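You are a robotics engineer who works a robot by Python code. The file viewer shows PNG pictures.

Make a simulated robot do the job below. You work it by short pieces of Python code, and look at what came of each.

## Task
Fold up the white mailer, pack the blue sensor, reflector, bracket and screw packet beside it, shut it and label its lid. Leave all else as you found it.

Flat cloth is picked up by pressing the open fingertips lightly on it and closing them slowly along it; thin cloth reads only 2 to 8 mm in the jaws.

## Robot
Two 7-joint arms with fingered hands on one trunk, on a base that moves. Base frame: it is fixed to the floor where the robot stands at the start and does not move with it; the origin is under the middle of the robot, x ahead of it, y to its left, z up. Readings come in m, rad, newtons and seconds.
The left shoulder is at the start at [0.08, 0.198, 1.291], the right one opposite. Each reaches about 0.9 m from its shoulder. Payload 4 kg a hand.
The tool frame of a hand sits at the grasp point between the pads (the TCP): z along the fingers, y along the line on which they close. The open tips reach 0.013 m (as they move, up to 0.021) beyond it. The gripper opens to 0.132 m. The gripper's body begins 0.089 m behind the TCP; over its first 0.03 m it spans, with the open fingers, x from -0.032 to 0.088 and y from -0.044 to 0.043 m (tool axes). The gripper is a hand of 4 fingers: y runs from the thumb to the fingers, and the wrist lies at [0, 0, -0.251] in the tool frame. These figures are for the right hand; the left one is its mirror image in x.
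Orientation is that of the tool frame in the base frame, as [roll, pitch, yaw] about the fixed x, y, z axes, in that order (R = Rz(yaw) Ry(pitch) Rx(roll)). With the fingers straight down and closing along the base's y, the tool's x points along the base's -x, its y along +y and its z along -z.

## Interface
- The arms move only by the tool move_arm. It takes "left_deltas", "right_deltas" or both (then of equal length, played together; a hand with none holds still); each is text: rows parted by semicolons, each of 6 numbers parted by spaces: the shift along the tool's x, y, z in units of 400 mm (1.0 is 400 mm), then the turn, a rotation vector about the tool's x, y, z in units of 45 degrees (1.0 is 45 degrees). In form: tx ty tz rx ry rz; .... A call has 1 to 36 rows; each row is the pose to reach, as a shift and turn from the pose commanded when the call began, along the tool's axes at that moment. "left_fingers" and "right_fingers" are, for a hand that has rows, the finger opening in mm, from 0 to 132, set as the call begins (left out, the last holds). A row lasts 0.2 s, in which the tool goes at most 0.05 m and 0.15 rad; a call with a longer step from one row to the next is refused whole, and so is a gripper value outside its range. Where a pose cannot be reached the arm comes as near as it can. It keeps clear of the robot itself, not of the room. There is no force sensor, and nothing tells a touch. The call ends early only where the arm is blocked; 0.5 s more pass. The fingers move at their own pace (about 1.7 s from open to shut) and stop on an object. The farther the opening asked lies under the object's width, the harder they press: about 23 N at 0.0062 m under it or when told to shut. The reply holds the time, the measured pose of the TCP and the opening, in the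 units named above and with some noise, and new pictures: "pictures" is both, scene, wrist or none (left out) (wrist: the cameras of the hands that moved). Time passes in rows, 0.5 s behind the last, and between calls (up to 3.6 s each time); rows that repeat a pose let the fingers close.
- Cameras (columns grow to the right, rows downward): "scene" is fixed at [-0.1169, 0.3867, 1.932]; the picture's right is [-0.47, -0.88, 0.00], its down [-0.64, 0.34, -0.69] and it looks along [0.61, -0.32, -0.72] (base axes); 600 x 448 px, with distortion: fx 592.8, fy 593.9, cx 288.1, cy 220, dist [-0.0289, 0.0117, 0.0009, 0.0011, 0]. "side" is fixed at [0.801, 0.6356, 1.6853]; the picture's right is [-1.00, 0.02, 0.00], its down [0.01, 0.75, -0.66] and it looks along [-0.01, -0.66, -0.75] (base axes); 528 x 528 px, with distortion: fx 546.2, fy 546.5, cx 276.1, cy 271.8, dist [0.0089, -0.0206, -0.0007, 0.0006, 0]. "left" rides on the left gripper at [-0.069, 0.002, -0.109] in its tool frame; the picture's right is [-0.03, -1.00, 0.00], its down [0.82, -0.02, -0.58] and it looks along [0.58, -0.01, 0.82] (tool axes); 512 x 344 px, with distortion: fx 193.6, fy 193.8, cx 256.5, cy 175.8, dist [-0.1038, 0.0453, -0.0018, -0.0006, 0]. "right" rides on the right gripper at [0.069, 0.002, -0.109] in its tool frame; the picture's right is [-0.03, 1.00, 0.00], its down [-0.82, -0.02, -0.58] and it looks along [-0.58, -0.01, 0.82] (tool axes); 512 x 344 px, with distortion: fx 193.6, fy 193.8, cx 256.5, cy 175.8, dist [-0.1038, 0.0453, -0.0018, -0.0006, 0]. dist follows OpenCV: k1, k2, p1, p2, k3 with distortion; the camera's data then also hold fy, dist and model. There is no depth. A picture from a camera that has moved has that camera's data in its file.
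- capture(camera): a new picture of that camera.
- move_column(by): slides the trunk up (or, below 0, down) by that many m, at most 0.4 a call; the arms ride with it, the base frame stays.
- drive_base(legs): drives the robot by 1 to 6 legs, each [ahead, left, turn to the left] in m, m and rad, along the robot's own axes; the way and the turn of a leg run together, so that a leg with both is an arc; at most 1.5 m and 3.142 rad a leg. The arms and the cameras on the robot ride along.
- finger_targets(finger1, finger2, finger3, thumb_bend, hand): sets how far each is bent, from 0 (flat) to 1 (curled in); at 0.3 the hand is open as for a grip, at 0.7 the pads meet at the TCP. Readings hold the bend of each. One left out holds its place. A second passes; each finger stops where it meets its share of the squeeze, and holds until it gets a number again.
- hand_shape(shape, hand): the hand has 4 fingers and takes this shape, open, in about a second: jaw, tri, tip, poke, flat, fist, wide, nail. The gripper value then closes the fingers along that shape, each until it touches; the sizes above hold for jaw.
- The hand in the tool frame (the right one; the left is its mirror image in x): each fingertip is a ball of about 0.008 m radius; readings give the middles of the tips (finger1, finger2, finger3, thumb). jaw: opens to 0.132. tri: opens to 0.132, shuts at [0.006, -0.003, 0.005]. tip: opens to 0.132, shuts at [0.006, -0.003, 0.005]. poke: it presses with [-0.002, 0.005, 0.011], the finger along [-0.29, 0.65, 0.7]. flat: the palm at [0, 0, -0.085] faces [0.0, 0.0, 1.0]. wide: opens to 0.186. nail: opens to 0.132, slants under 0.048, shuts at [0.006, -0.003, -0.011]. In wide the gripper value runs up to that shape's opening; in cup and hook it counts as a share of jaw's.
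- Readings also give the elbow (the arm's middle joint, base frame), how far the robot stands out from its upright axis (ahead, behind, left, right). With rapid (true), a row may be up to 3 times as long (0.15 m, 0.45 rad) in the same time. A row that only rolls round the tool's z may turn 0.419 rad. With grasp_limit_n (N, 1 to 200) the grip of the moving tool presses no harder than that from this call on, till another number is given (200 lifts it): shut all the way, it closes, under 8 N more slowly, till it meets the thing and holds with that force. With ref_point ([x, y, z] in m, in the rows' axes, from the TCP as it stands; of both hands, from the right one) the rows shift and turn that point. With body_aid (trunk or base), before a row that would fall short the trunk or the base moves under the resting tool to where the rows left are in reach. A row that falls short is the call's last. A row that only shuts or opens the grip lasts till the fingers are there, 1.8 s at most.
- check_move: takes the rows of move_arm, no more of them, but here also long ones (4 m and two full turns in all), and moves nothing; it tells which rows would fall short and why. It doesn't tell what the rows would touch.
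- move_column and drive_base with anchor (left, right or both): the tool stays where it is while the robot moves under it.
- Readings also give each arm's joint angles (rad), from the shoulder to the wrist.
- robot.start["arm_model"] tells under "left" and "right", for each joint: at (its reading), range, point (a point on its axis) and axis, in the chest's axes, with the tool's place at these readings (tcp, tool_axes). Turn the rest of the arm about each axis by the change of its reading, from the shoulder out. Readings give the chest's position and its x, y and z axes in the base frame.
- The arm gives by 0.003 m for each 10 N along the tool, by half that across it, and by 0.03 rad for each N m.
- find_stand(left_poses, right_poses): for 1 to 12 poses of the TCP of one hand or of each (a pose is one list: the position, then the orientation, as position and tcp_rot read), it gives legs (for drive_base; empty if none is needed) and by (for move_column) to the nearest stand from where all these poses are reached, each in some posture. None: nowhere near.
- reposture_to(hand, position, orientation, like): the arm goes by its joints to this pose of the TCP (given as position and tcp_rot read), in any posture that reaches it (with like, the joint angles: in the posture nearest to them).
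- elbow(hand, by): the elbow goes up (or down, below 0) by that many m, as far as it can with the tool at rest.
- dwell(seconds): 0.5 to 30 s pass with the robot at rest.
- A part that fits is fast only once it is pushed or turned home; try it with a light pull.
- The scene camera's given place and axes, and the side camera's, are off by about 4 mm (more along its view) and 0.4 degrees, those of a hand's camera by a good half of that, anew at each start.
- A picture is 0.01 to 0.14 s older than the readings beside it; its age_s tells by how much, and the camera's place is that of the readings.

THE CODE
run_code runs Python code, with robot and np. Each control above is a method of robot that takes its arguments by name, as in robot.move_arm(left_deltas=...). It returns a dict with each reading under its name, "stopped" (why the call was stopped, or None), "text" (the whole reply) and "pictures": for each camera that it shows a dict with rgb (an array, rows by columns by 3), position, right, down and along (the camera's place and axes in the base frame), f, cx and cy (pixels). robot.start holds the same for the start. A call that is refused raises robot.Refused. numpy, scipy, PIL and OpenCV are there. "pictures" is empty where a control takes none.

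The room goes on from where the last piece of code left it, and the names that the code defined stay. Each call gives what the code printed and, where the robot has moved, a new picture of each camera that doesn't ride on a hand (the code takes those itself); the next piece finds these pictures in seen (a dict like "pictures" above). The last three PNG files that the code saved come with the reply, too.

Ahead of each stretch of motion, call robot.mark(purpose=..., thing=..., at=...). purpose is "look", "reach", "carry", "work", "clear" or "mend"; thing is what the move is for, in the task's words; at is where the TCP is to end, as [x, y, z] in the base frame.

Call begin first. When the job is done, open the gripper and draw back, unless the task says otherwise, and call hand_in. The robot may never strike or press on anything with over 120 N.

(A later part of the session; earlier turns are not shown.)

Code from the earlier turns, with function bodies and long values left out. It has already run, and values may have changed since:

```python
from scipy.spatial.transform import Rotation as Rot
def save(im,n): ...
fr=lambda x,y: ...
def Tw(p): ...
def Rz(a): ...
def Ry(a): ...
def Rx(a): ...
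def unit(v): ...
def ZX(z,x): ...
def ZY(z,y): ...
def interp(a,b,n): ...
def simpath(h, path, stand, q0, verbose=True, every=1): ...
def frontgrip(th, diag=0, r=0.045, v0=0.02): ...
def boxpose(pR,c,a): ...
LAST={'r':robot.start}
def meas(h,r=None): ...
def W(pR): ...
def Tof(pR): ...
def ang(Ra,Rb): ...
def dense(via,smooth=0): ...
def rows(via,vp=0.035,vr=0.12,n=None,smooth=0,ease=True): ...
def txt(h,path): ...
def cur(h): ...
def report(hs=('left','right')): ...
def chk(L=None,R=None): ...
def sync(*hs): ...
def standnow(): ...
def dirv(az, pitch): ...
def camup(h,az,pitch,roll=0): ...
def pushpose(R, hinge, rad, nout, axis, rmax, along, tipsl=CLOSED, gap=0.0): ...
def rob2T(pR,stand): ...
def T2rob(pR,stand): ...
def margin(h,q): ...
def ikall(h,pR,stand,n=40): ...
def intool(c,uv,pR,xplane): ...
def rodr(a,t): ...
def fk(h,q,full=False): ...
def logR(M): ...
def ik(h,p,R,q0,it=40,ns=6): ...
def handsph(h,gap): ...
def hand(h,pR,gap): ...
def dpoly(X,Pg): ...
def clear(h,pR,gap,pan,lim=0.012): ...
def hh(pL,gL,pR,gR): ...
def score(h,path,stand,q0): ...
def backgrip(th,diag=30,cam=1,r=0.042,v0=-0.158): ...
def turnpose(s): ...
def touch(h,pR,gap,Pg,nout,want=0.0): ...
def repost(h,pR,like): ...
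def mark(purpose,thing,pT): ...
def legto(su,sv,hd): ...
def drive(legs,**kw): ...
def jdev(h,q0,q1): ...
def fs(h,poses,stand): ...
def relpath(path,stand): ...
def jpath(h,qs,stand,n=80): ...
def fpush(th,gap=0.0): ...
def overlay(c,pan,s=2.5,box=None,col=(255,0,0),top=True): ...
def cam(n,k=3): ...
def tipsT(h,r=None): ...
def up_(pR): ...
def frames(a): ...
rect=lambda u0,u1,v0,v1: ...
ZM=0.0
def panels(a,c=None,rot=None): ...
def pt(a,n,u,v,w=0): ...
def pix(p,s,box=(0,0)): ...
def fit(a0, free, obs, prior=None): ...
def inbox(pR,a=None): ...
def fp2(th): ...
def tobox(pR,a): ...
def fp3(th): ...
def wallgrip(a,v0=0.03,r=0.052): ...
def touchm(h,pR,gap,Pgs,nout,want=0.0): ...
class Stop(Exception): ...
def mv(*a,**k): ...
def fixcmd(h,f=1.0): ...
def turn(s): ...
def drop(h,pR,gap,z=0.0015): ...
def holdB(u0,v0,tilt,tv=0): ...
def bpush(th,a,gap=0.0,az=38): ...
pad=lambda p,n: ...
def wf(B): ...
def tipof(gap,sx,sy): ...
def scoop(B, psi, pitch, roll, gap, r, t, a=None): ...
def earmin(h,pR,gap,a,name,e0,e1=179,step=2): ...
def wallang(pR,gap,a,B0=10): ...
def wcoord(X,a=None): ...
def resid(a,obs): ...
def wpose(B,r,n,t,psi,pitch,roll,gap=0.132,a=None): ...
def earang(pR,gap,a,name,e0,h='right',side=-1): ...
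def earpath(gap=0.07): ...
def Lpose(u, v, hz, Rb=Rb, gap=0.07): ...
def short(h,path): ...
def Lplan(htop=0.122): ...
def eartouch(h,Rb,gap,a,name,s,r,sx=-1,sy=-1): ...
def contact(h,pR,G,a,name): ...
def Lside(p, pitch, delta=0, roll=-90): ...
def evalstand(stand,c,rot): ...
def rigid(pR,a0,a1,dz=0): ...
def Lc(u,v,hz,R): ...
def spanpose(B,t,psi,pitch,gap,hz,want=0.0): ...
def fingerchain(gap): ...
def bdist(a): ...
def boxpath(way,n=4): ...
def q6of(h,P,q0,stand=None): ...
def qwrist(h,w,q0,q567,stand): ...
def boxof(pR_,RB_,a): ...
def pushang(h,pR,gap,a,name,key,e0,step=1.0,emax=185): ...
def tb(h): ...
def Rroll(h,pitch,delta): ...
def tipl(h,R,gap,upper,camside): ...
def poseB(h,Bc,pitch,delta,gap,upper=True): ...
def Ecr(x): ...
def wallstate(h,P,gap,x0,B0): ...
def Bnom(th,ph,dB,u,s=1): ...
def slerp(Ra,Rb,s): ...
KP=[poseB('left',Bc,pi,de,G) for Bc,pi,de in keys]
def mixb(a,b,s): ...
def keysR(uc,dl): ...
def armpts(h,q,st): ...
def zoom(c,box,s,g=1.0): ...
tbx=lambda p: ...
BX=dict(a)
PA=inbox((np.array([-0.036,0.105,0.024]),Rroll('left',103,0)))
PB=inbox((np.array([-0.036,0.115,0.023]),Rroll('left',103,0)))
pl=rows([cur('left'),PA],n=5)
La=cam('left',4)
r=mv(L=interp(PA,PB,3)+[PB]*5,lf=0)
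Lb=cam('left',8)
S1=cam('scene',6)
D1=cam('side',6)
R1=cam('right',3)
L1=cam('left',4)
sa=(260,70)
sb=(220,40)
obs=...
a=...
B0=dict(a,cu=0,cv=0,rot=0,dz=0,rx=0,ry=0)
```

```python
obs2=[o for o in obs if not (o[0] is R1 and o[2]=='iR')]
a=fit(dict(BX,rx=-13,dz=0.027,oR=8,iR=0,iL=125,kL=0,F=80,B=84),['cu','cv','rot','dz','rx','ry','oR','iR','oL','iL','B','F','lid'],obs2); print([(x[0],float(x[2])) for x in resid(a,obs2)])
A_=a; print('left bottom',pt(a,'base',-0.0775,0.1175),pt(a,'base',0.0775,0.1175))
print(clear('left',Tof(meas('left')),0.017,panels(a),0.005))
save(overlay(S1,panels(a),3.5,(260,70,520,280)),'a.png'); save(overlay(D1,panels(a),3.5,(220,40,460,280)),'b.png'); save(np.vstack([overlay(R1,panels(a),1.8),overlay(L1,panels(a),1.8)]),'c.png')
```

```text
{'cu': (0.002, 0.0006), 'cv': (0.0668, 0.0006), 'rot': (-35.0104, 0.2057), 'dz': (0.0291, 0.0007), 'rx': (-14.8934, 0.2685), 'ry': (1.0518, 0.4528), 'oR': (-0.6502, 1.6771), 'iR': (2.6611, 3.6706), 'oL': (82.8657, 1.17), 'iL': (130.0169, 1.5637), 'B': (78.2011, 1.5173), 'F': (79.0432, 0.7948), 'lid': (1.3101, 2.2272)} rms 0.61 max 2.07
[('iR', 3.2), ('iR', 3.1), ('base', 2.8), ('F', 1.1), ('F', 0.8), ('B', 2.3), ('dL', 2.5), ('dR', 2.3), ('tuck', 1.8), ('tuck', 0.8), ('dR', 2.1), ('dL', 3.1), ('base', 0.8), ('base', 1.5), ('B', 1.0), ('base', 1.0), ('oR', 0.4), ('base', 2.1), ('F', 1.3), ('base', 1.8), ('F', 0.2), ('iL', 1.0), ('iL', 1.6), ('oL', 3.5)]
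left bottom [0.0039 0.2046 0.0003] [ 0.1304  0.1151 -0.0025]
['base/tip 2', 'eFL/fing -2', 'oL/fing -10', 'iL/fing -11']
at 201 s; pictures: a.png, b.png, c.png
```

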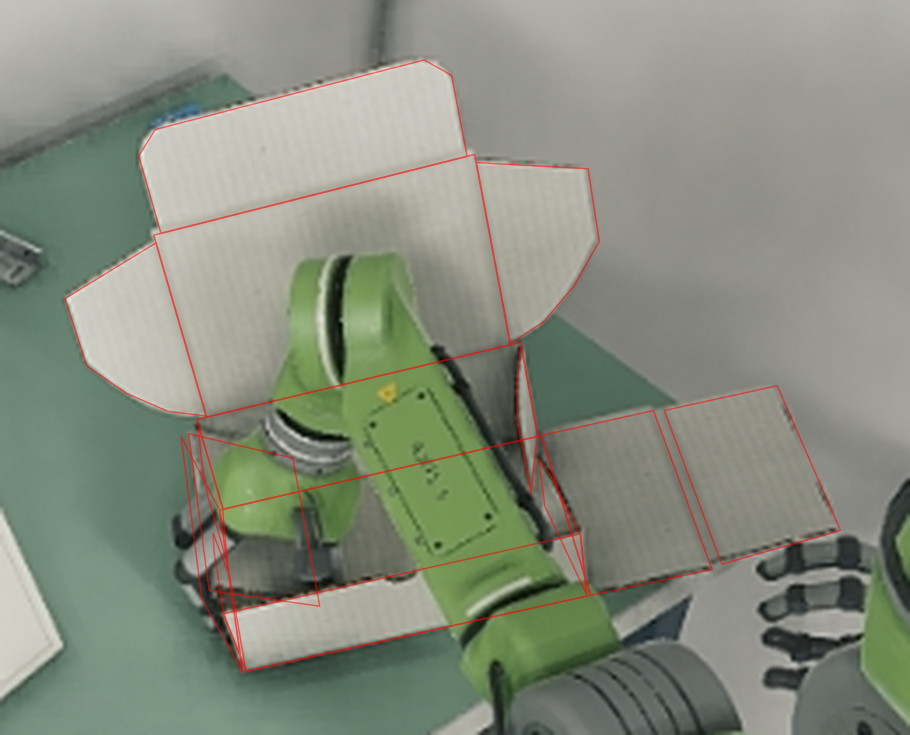

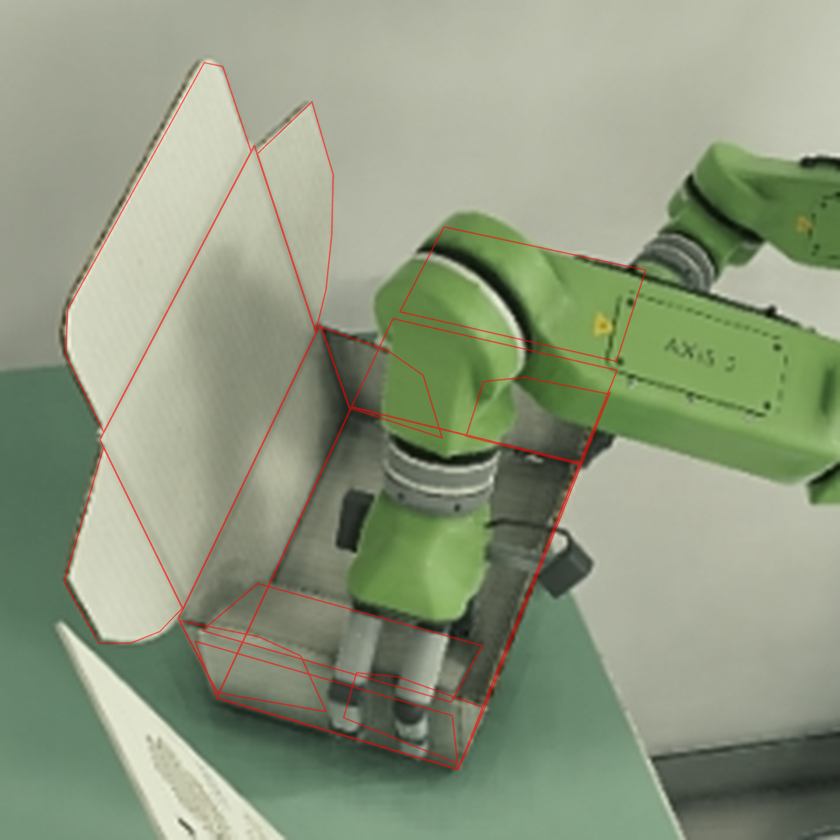

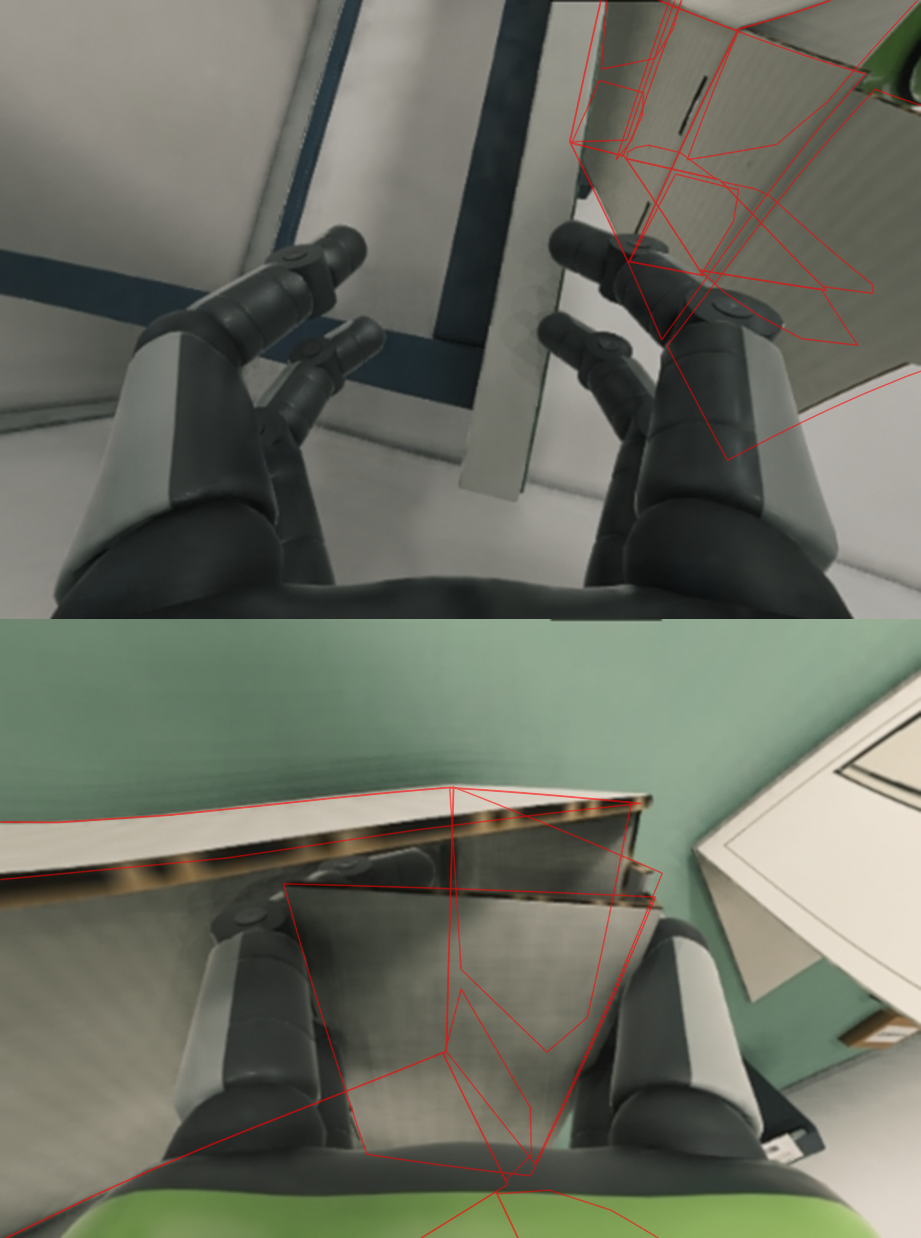

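```python
BT=dict(a,kL=40,oL=88,iL=125)
ed=(pt(a,'base',-0.0775,0.1175)+pt(a,'base',0.0775,0.1175))/2; axu=Rz(a['rot'])[:,0]
def rotabout(P,o,ax,deg): Rr=Rot.from_rotvec(np.array(ax)*np.radians(deg)).as_matrix(); return o+Rr@(P[0]-o),Rr@P[1]
def tiltbox(s):
    c=ed+Rz(a['rot'])@Rx(-14.9*s)@np.array([0,-0.1175,0]); return dict(BT,cu=c[0],cv=c[1],dz=max(c[2]-ZM,0) if s else 0,rx=-14.9*s,ry=0)
BX=tiltbox(0); print({k:round(BX[k],4) for k in('cu','cv','rot','dz')})
Rsp=camup('right',90,16); SP0=(np.array([0,-0.145,0.042]),Rsp)
cR=cur('right'); cb=tobox(cR,BX)
viaR=[cR,inbox((cb[0]+[-0.085,-0.02,0.0],cb[1])),inbox((np.array([-0.125,-0.275,0.02]),slerp(cb[1],Rsp,0.12))),inbox((np.array([-0.11,-0.24,0.075]),slerp(cb[1],Rsp,0.4))),inbox((np.array([-0.035,-0.18,0.065]),slerp(cb[1],Rsp,0.85))),inbox(SP0)]
pr=rows(viaR,vp=0.033,vr=0.13,smooth=4); n=len(pr); ss=[1,1,1,0.9,0.7,0.45,0.22,0.07,0]+[0]*(n-9)
cL=cur('left'); pl=[rotabout(cL,ed,axu,14.5*(1-s)) for s in ss]
for i in range(n):
    g=min(0.186,0.06+0.0156*(i+1)); print(i,np.round(tobox(pr[i],BX)[0],3),round(g,3),clear('right',pr[i],g,panels(tiltbox(ss[i])),0.018),hh(pl[i],0.02,pr[i],g))
print(robot.check_move(left_deltas=txt('left',[W(x) for x in pl]),right_deltas=txt('right',[W(x) for x in pr]))['text'][:100])
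B0=dict(BX,cu=0,cv=0,rot=0)
for v in (-0.11,-0.104,-0.098):
  for hz,pi in ((0.034,13),(0.031,16)):
    print(v,hz,pi,clear('right',(np.array([0,v,hz]),camup('right',90,pi)),0.186,panels(B0),0.012))
```

```text
{'cu': np.float64(-0.0003), 'cv': np.float64(0.0636), 'rot': -35.0104, 'dz': 0}
0 [-0.041 -0.278 -0.042] 0.076 [] fing-tip 311
1 [-0.073 -0.286 -0.042] 0.091 [] fing-tip 317
2 [-0.104 -0.292 -0.039] 0.107 [] fing-tip 324
3 [-0.117 -0.285 -0.012] 0.122 [] palm-tip 311
4 [-0.124 -0.275  0.018] 0.138 ['iR/tip 17'] wrist-tip 282
5 [-0.121 -0.265  0.036] 0.154 [] wrist-tip 249
6 [-0.116 -0.255  0.052] 0.169 [] wrist-tip 216
7 [-0.112 -0.245  0.068] 0.185 [] wrist-tip 191
8 [-0.103 -0.234  0.074] 0.186 [] wrist-tip 176
9 [-0.089 -0.223  0.072] 0.186 [] wrist-tip 171
10 [-0.076 -0.213  0.07 ] 0.186 [] wrist-tip 169
11 [-0.062 -0.202  0.069] 0.186 [] wrist-tip 172
12 [-0.049 -0.191  0.067] 0.186 [] wrist-tip 176
13 [-0.035 -0.18   0.064] 0.186 [] wrist-tip 182
14 [-0.017 -0.162  0.053] 0.186 [] wrist-tip 190
15 [-0.006 -0.151  0.046] 0.186 [] palm-tip 177
16 [-0.    -0.145  0.042] 0.186 [] palm-tip 169
every row is in reach
left fingertips at the last pose, as now bent (base frame): [[0.647, -0.15, 0.
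-0.11 0.034 13 ['F/dist 4', 'B/dist 3', 'eFR/dist 4', 'eBR/dist 3']
-0.11 0.031 16 ['F/dist 4', 'B/dist 3', 'eFR/dist 4', 'eBR/dist 3', 'table/tip 11']
-0.104 0.034 13 ['F/dist 1', 'B/dist 0', 'eFR/dist 1', 'eBR/dist 0']
-0.104 0.031 16 ['F/dist 0', 'B/dist -0', 'eFR/dist 0', 'eBR/dist -0', 'table/tip 11']
-0.098 0.034 13 ['F/dist -2', 'B/dist -3', 'eFR/dist -2', 'eBR/dist -3']
-0.098 0.031 16 ['F/dist -2', 'B/dist -3', 'eFR/dist -2', 'eBR/dist -3', 'table/tip 11']
at 201 s; pictures: scene, side
```

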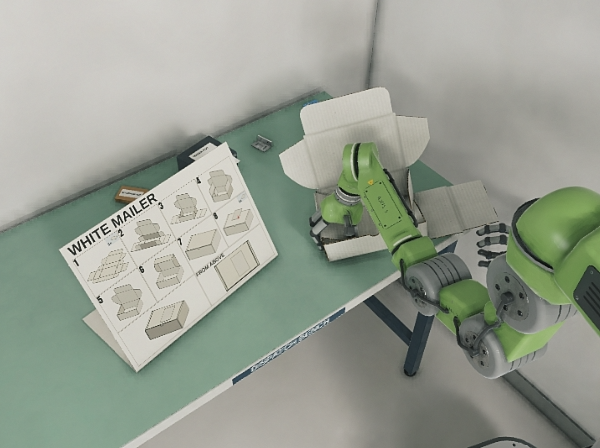

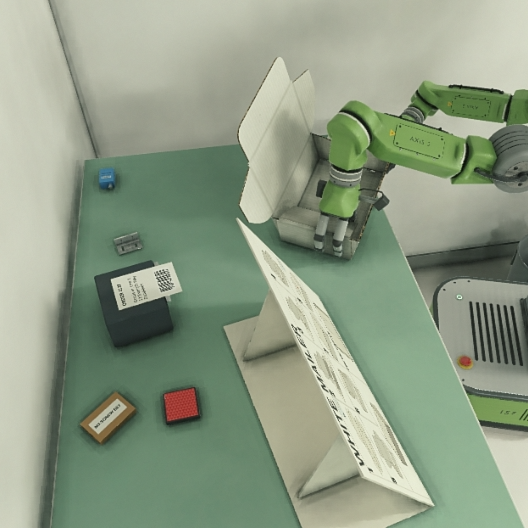

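```python
mark('mend','white mailer',pr[-1][0])
r=mv(L=pl,R=pr,rf=186); print(r['left_bend']); print(tb('left')); print(tb('right'))
S1=cam('scene',4); D1=cam('side',4); R1=cam('right',4); L1=cam('left',3); a=BX
save(overlay(S1,panels(a),3.5,(260,70,520,280)),'a.png'); save(overlay(D1,panels(a),3.5,(220,40,460,280)),'b.png'); save(np.vstack([overlay(R1,panels(a),1.8),overlay(L1,panels(a),1.8)]),'c.png')
```

```text
TEXT ["left joints allow a turn about the tool's z of: [1.745, -4.189]", "right joints allow a turn about the tool's z of: [2.443, -3.665]"]
rows 17 clock 205.1
left T [0.0355 0.1757 0.022 ] err mm [1.8 1.4 0.1] deg [ 0.  -0.4  0.1] open 0.0328 q [-0.031, 0.044, 0.894, 0.929, 0.265, -2.142, -1.15]
right T [-0.0817 -0.0547  0.0423] err mm [1.7 0.5 0.3] deg [-0.1 -0.  -0.1] open 0.1857 q [-0.005, 0.017, 0.356, 1.299, 1.737, -1.607, 0.648]
[0.65, 0.68, 0.66, 0.61]
[[-0.0528  0.0964  0.0119]
 [-0.0174  0.0998  0.0149]
 [-0.0172  0.1272  0.0279]
 [-0.0533  0.1266  0.0282]]
[[ 0.1035 -0.151   0.0632]
 [ 0.1035 -0.1612  0.0285]
 [-0.1016 -0.1616  0.0279]
 [-0.1003 -0.1524  0.0628]]
at 205 s; pictures: scene, side, a.png, b.png, c.png
```

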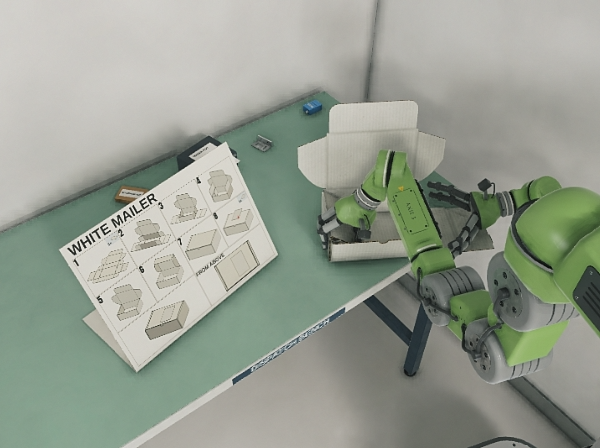

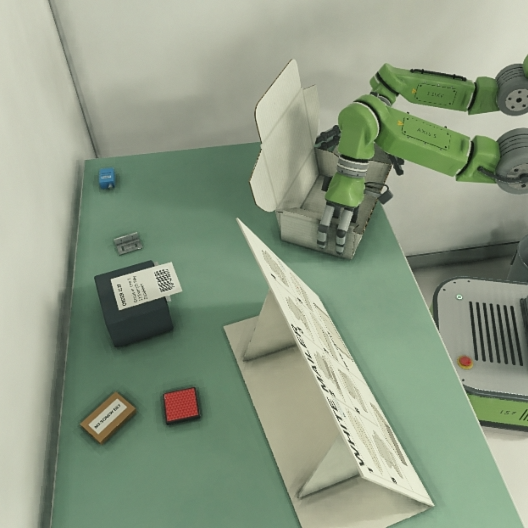

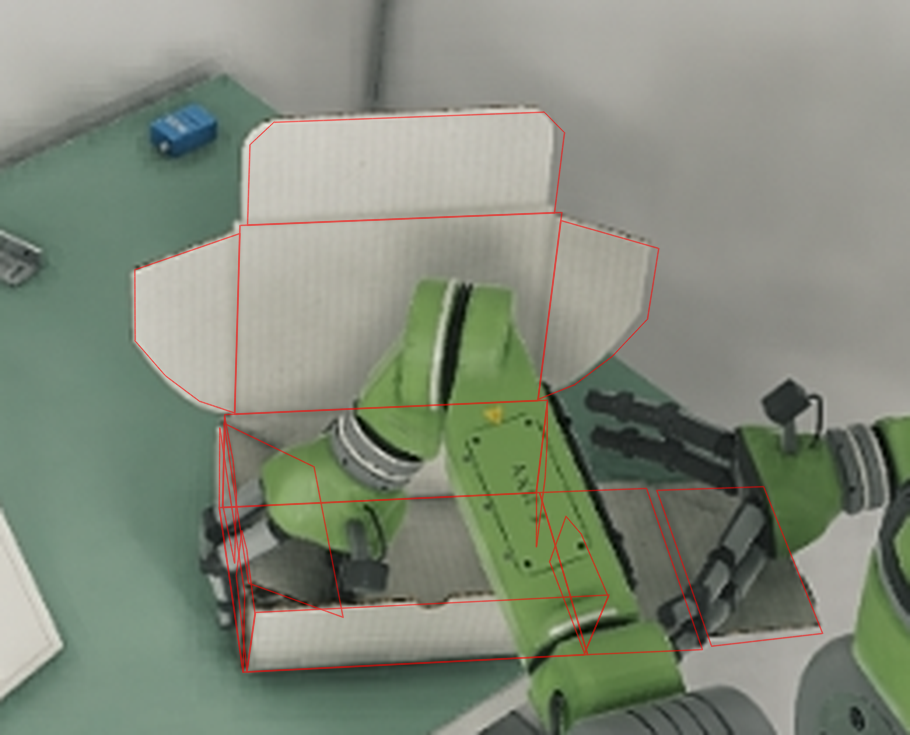

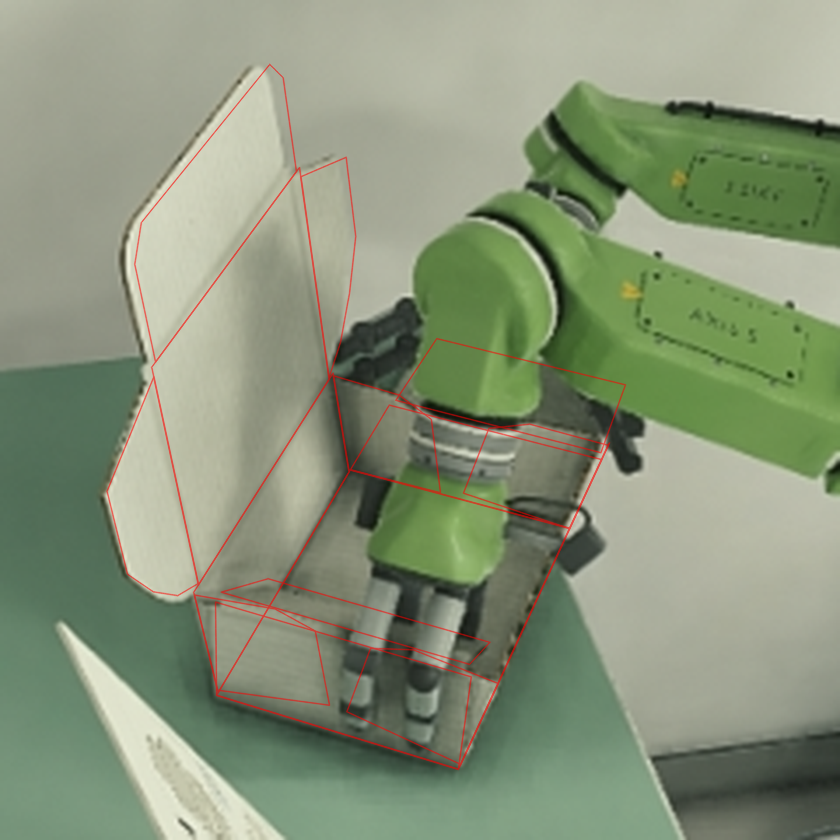

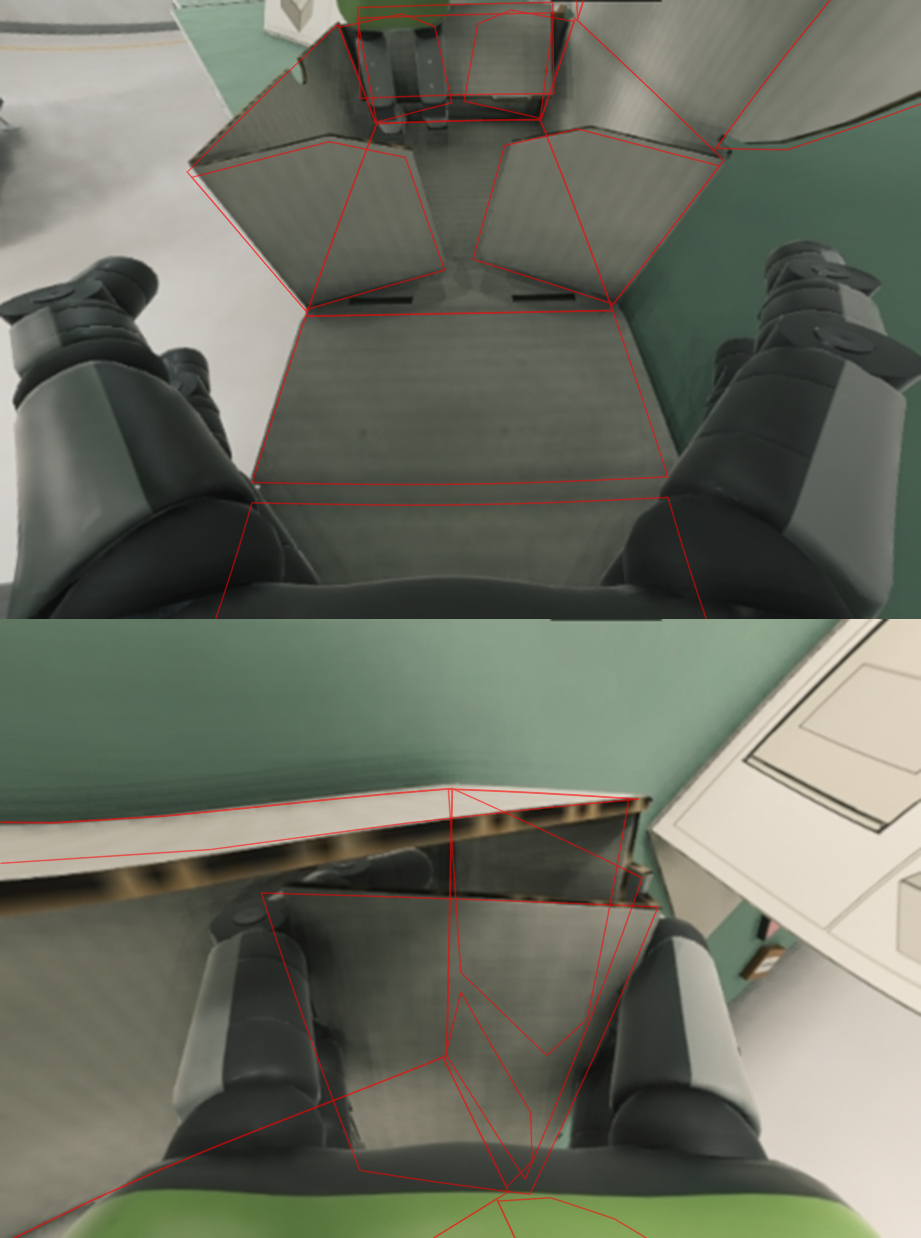

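```python
SP=inbox((np.array([0.0008,-0.102,0.033]),camup('right',90,15)))
mark('mend','white mailer',SP[0])
r=mv(R=rows([cur('right'),inbox((np.array([0.0008,-0.125,0.033]),camup('right',90,15))),SP],n=5,smooth=2)); print(tb('right'))
r=mv(R=[SP]*14,rf=150,grasp_limit_n=16); print(r['right_bend']); print(tb('right'))
S1=cam('scene',4); D1=cam('side',4); R1=cam('right',4); L1=cam('left',3); a=dict(BX,B=91)
save(overlay(S1,panels(a),3.5,(260,70,520,280)),'a.png'); save(overlay(D1,panels(a),3.5,(220,40,460,280)),'b.png'); save(np.vstack([overlay(R1,panels(a),1.8),overlay(L1,{},1.8)]),'c.png')
```

```text
TEXT ["right joints allow a turn about the tool's z of: [2.443, -3.491]"]
rows 5 clock 206.5
right T [-0.0585 -0.0216  0.033 ] err mm [-0.4 -1.2 -0. ] deg [-0.2  0.3  0.2] open 0.1857 q [-0.099, 0.079, 0.318, 1.227, 1.696, -1.475, 0.578]
[[ 0.1036 -0.1105  0.0534]
 [ 0.1035 -0.1202  0.0185]
 [-0.1016 -0.1214  0.0187]
 [-0.1001 -0.1127  0.0538]]
TEXT ["right joints allow a turn about the tool's z of: [2.443, -3.491]"]
rows 14 clock 209.6
right T [-0.0583 -0.024   0.0335] err mm [-0.1 -3.6  0.5] deg [ 0.   0.3 -0.5] open 0.166 q [-0.094, 0.073, 0.319, 1.232, 1.695, -1.468, 0.579]
[0.12, 0.21, 0.2, 0.05]
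[[ 0.0952 -0.1073  0.0527]
 [ 0.0867 -0.1125  0.0162]
 [-0.0819 -0.1108  0.0174]
 [-0.0821 -0.1034  0.0523]]
at 210 s; pictures: scene, side, a.png, b.png, c.png
```

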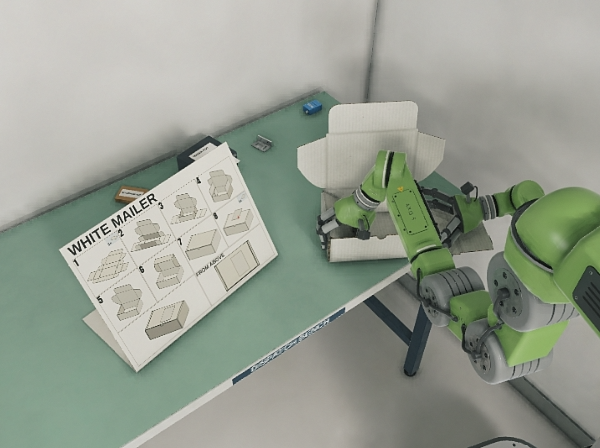

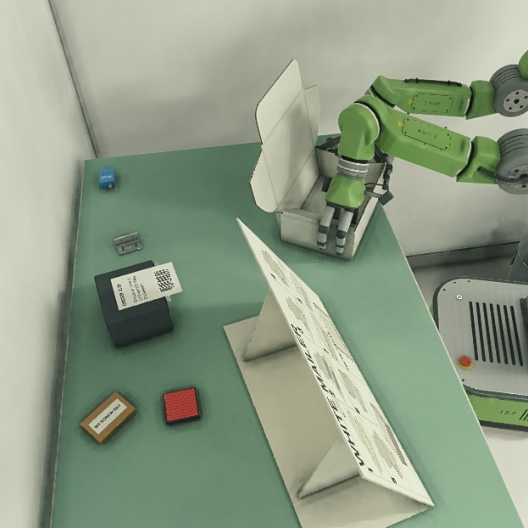

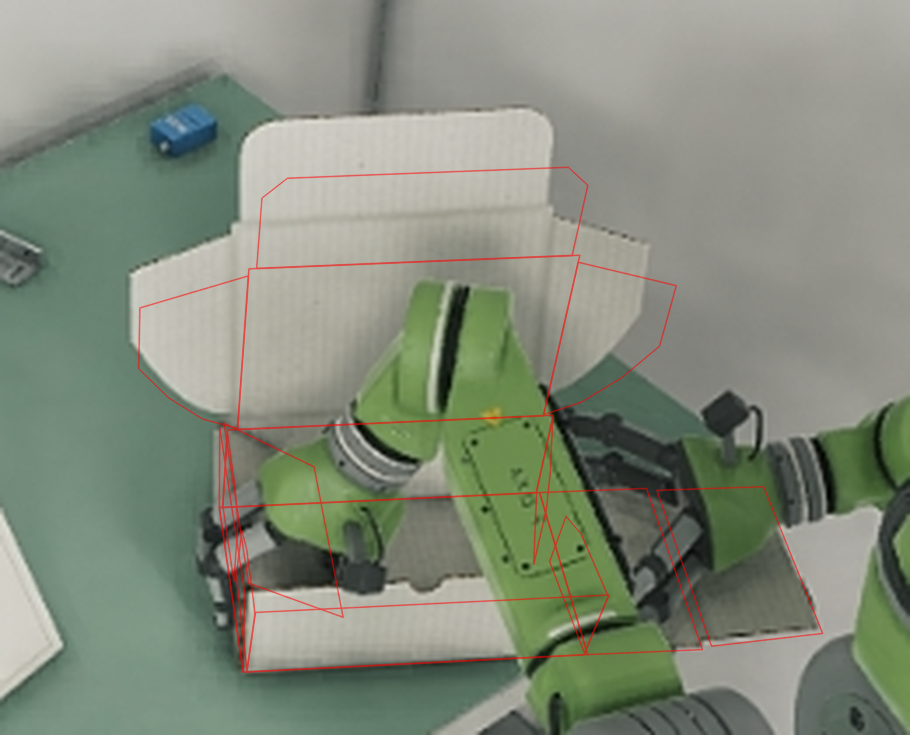

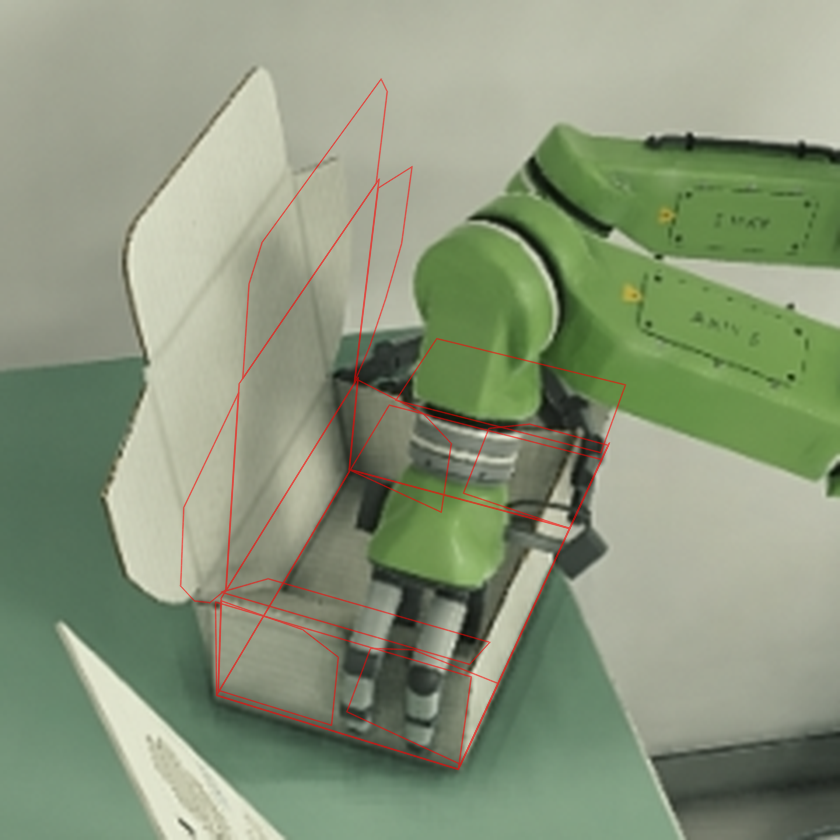

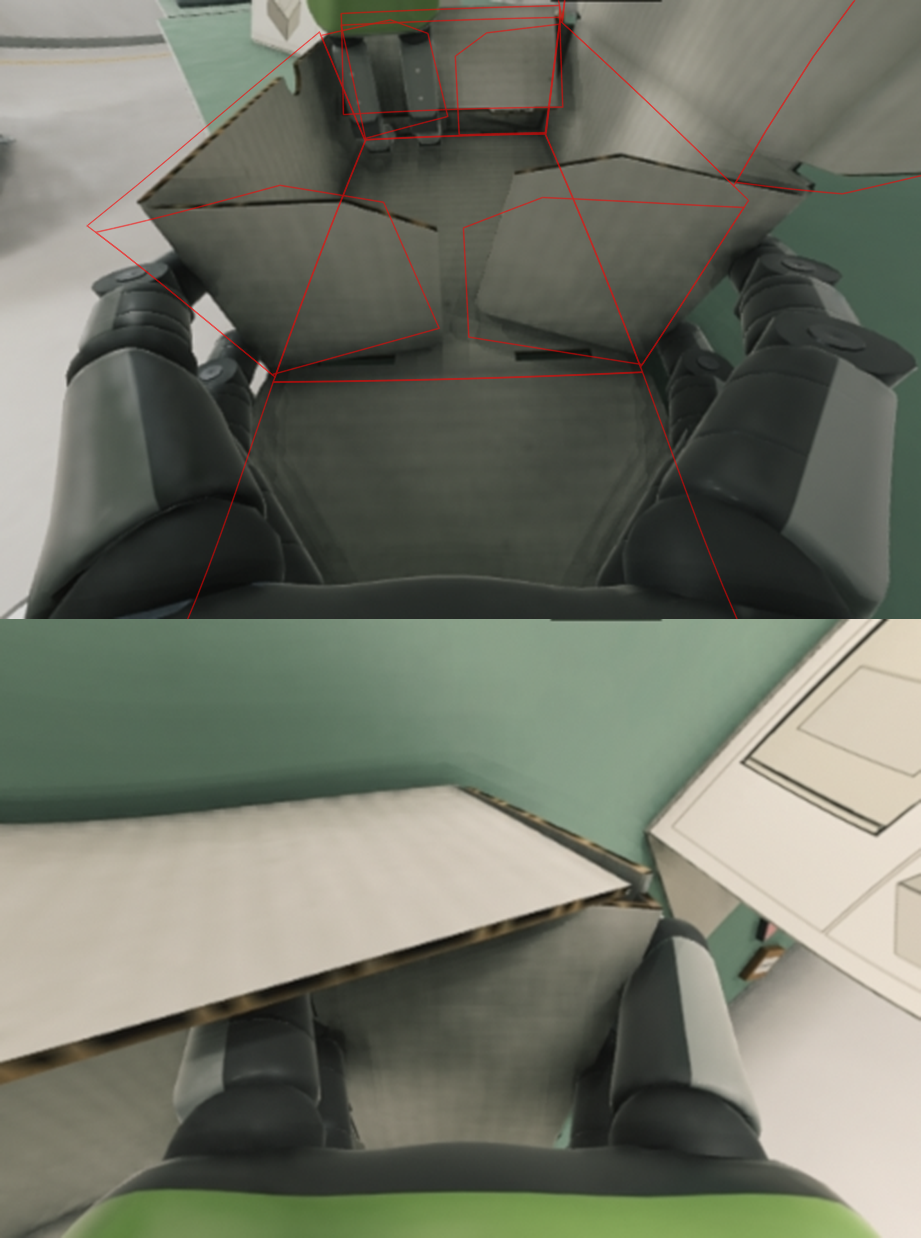

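```python
r=robot.dwell(seconds=2); LAST['r']=r; report(); print(r['right_bend']); print(tb('right'))
R1=cam('right',4); D1=cam('side',4); a=dict(BX,B=91,F=91)
save(overlay(R1,panels(a),2),'c.png'); save(overlay(D1,panels(a),3.5,(220,40,460,280)),'b.png')
```

```text
left T [0.035  0.1773 0.0208] err mm [ 1.4  3.  -1.1] deg [-0.  -0.4  0.1] open 0.0328 q [-0.028, 0.04, 0.894, 0.932, 0.262, -2.136, -1.155]
right T [-0.0583 -0.024   0.0335] err mm [-0.1 -3.6  0.5] deg [ 0.   0.3 -0.5] open 0.1656 q [-0.094, 0.073, 0.319, 1.232, 1.695, -1.468, 0.579]
[0.12, 0.21, 0.2, 0.05]
[[ 0.0952 -0.1073  0.0527]
 [ 0.0867 -0.1125  0.0162]
 [-0.0819 -0.1108  0.0174]
 [-0.0821 -0.1034  0.0523]]
at 212 s; pictures: scene, side, c.png, b.png
```

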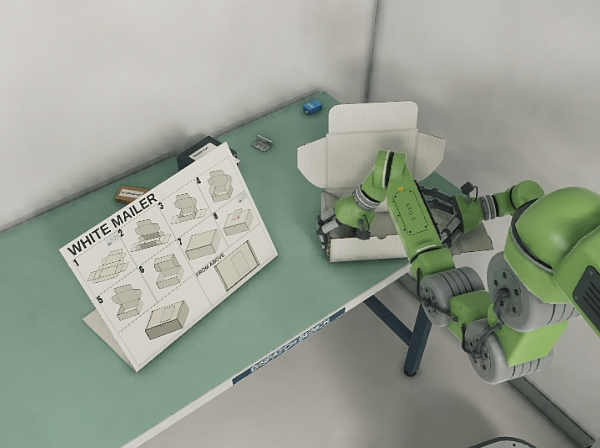

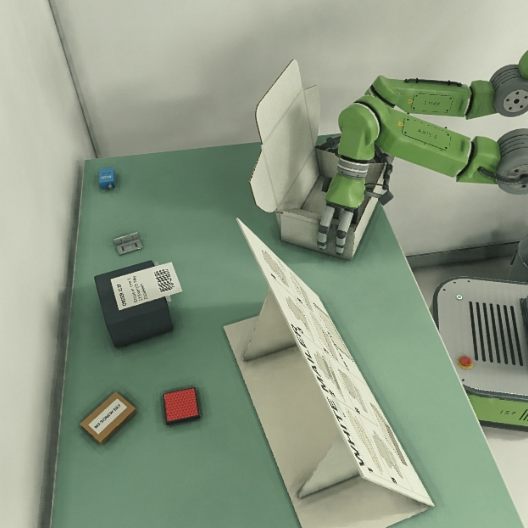

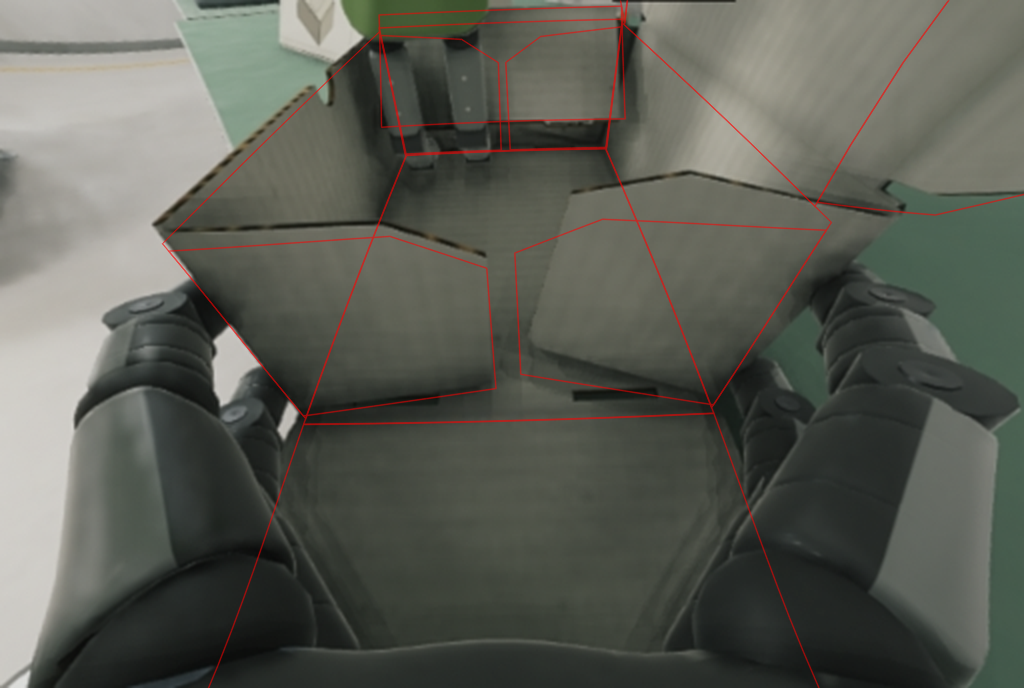

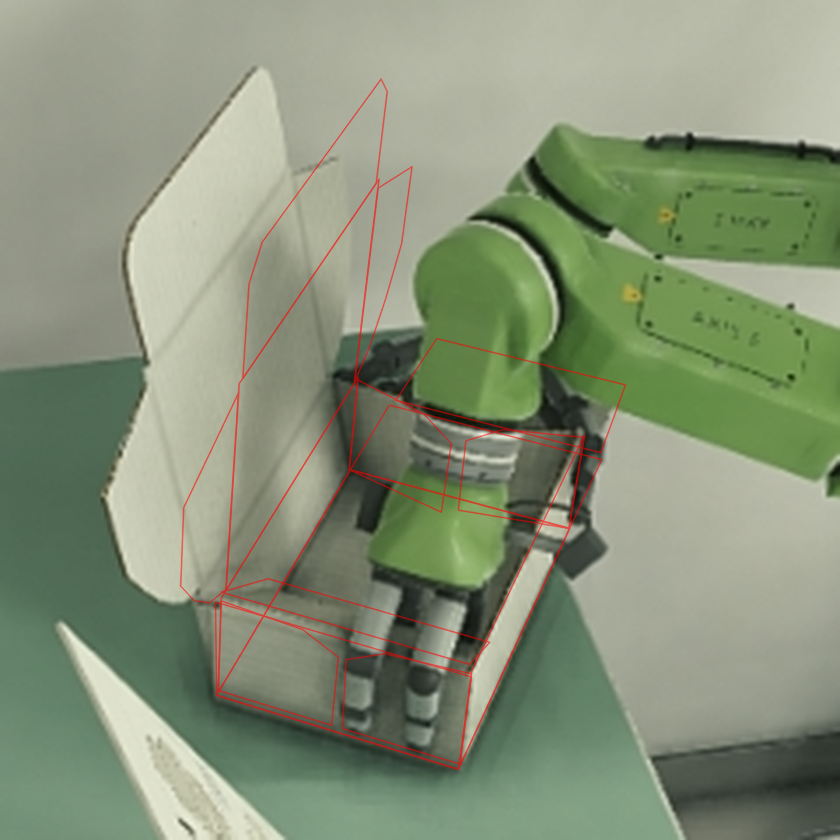

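```python
SP=inbox((np.array([0.002,-0.093,0.033]),camup('right',90,15)))
mark('mend','white mailer',SP[0])
r=mv(R=[cur('right')]+interp(cur('right'),SP,2),rf=182,grasp_limit_n=200); print(tb('right'))
r=mv(R=[SP]*14,rf=150); print(r['right_bend']); print(tb('right'))
R1=cam('right',4); D1=cam('side',4); a=dict(BX,B=91,F=91)
save(overlay(R1,panels(a),2),'c.png'); save(overlay(D1,panels(a),3.5,(220,40,460,280)),'b.png')
```

```text
TEXT ["right joints allow a turn about the tool's z of: [2.443, -3.491]"]
rows 3 clock 213.5
right T [-0.051  -0.0155  0.0324] err mm [ 1.  -1.8 -0.6] deg [-0.1  0.1 -0.2] open 0.1822 q [-0.119, 0.094, 0.311, 1.211, 1.684, -1.44, 0.562]
[[ 0.1055 -0.1011  0.0532]
 [ 0.1034 -0.1093  0.018 ]
 [-0.0936 -0.1086  0.0181]
 [-0.0951 -0.1014  0.053 ]]
TEXT ["right joints allow a turn about the tool's z of: [2.443, -3.491]"]
rows 14 clock 216.5
right T [-0.0511 -0.0159  0.0324] err mm [ 0.9 -2.2 -0.6] deg [ 0.3  0.1 -0.5] open 0.1674 q [-0.115, 0.094, 0.309, 1.21, 1.689, -1.438, 0.562]
[0.09, 0.2, 0.19, 0.02]
[[ 0.1006 -0.0988  0.0516]
 [ 0.0892 -0.1025  0.0158]
 [-0.082  -0.1011  0.0163]
 [-0.0808 -0.093   0.0513]]
at 217 s; pictures: scene, side, c.png, b.png
```

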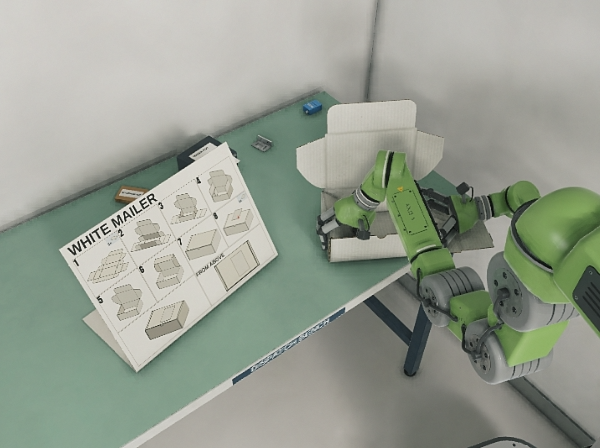

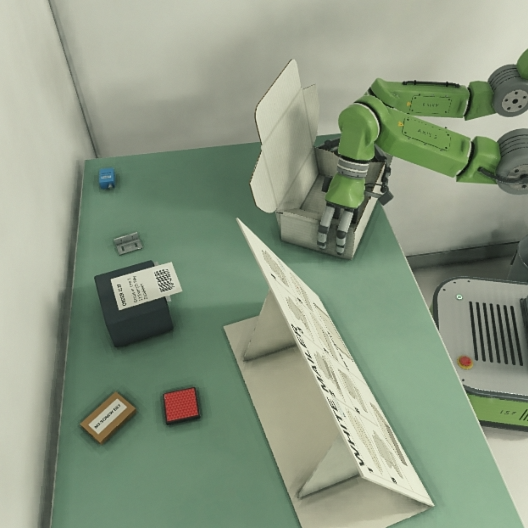

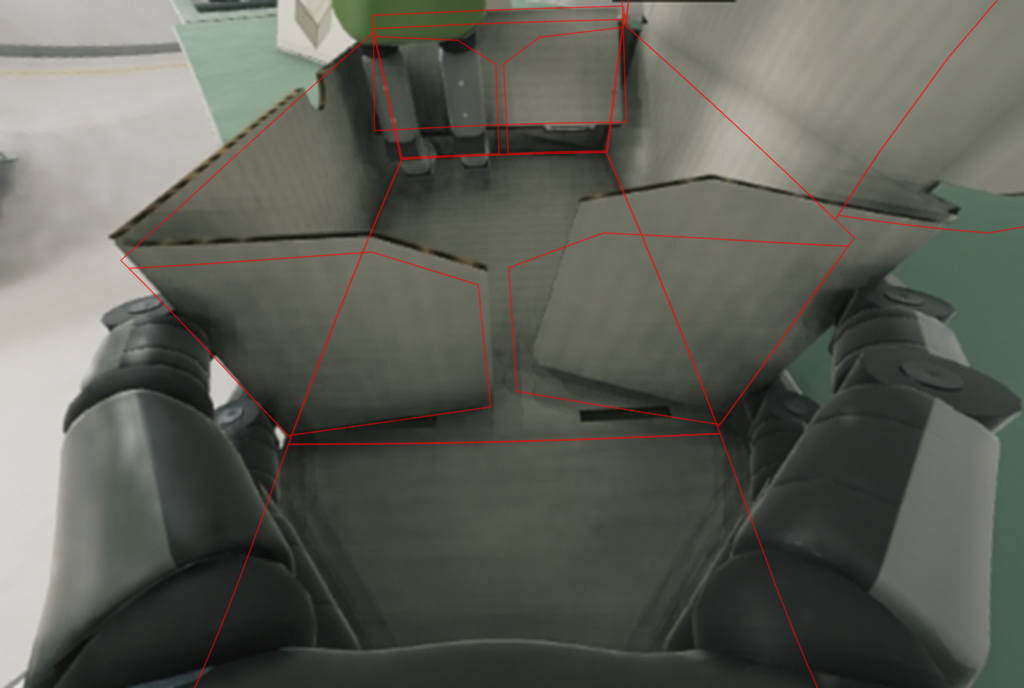

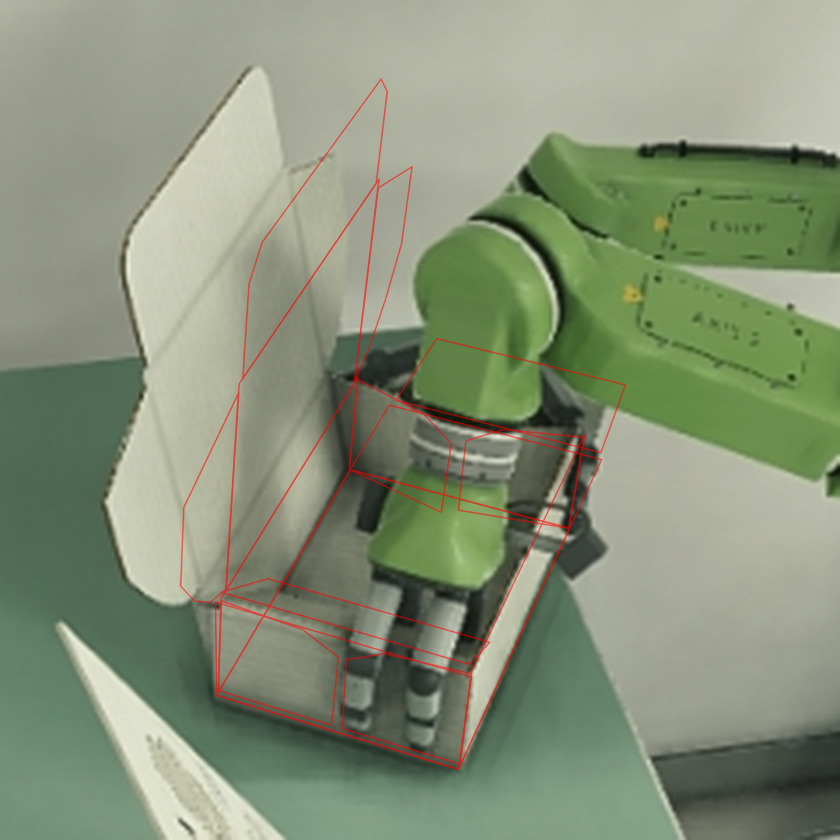

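```python
BX=dict(BX,cu=BX['cu']+0.003,cv=BX['cv']+0.002,F=91,kL=0)
seq=[(0.036,108,0.127,0.034,0),(0.051,99,0.129,0.037,0),(0.067,93,0.131,0.039,0),(0.082,90,0.133,0.040,0),(0.098,86,0.135,0.041,1),(0.11,79,0.136,0.042,3),(0.11,71,0.137,0.044,6),(0.11,63,0.138,0.046,9),(0.11,55,0.139,0.048,12),(0.11,48,0.140,0.05,15),(0.11,43,0.141,0.052,17)]
pe=[poseB('left',(-0.054,v,hz),pi,de,g,upper=False) for g,pi,v,hz,de in seq]
pf=[poseB('left',(-0.054,0.141,0.052),42,17,g,upper=False) for g in (0.094,0.078,0.063,0.06)]
print(np.round(tobox(cur('left'),BX)[0],3))
for P,g in zip(pe+pf,[s[0] for s in seq]+[0.094,0.078,0.063,0.06]):
    print(np.round(P[0],3),'B',np.round(P[0]+P[1]@tipl('left',P[1],g,True,True),3),clear('left',inbox(P),g,{k:v for k,v in panels(dict(BX,oL=82,iL=100,B=91)).items()},0.008),[c for c in clear('left',inbox(P),g,{},0.07) if 'board' in c])
pl=[inbox(P) for P in pe]; full=pl+[inbox(P) for P in pf]+rows([inbox(pf[-1])]+[inbox(P) for P in KP[8:]],vp=0.015,vr=0.1,smooth=2)
print(short('left',full)); print(max(ang(a_[1],b_[1]) for a_,b_ in zip([cur('left')]+pl[:-1],pl)))
_=simpath('left',full,standnow(),np.array(LAST['r']['left_joint angles']),every=5)
```

```text
[-0.037  0.107  0.022]
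[-0.036  0.101  0.031] B [-0.054  0.078  0.018] ['eFL/fing 2', 'oL/fing -11', 'iL/fing -11'] []
[-0.036  0.095  0.037] B [-0.054  0.063  0.027] ['eFL/tip 5', 'oL/fing -7', 'iL/fing -7'] []
[-0.036  0.089  0.042] B [-0.054  0.048  0.035] ['eFL/tip 7', 'oL/fing -4', 'iL/fing -4'] []
[-0.036  0.084  0.045] B [-0.054  0.035  0.04 ] ['oL/fing -2', 'iL/fing 1'] []
[-0.036  0.079  0.05 ] B [-0.054  0.021  0.049] ['oL/fing -1', 'iL/fing 3'] []
[-0.036  0.075  0.06 ] B [-0.054  0.012  0.066] ['oL/fing 2', 'iL/fing 6'] []
[-0.037  0.08   0.071] B [-0.054  0.018  0.085] ['oL/tip 4'] []
[-0.037  0.085  0.082] B [-0.054  0.026  0.103] ['oL/tip 5'] []
[-0.037  0.092  0.091] B [-0.054  0.036  0.12 ] ['oL/tip 5'] []
[-0.038  0.1    0.099] B [-0.054  0.046  0.134] ['oL/tip 6'] []
[-0.038  0.105  0.105] B [-0.054  0.055  0.144] ['oL/tip 7'] []
[-0.038  0.112  0.1  ] B [-0.054  0.067  0.134] ['oL/tip 7'] ['board/fing 65']
[-0.038  0.117  0.094] B [-0.054  0.078  0.122] ['oL/tip 7'] ['board/fing 60']
[-0.038  0.122  0.088] B [-0.054  0.088  0.111] ['oL/tip 7'] ['board/fing 56']
[-0.038  0.123  0.087] B [-0.054  0.09   0.108] ['oL/tip 7'] ['board/fing 55']
every row is in reach
0.1662681129006687
0 [0.031 0.169 0.031] e0.0000 [ 0.03  0.09  0.93  0.89  0.51 -2.26 -1.13] elb [-0.3  0.2  0.2] wr [-0.01  0.11  0.27]
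5 [0.016 0.148 0.06 ] e0.0000 [ 0.23  0.18  1.08  0.63  1.18 -2.49 -1.01] elb [-0.27  0.23  0.25] wr [0.03 0.19 0.31]
10 [0.032 0.174 0.105] e0.0000 [ 0.55  0.43  0.87  0.4   1.89 -2.57 -0.97] elb [-0.23  0.3   0.27] wr [0.07 0.36 0.27]
15 [0.039 0.183 0.084] e0.0000 [ 0.55  0.5   0.71  0.48  1.85 -2.57 -1.01] elb [-0.22  0.3   0.25] wr [0.08 0.36 0.25]
20 [0.028 0.165 0.065] e0.0000 [ 0.36  0.28  0.95  0.64  1.42 -2.53 -1.02] elb [-0.25  0.26  0.24] wr [0.05 0.26 0.3 ]
22 [0.027 0.164 0.062] e0.0000 [ 0.32  0.25  0.98  0.65  1.32 -2.51 -1.03] elb [-0.25  0.25  0.24] wr [0.05 0.24 0.3 ]
at 217 s; pictures: scene, side
```

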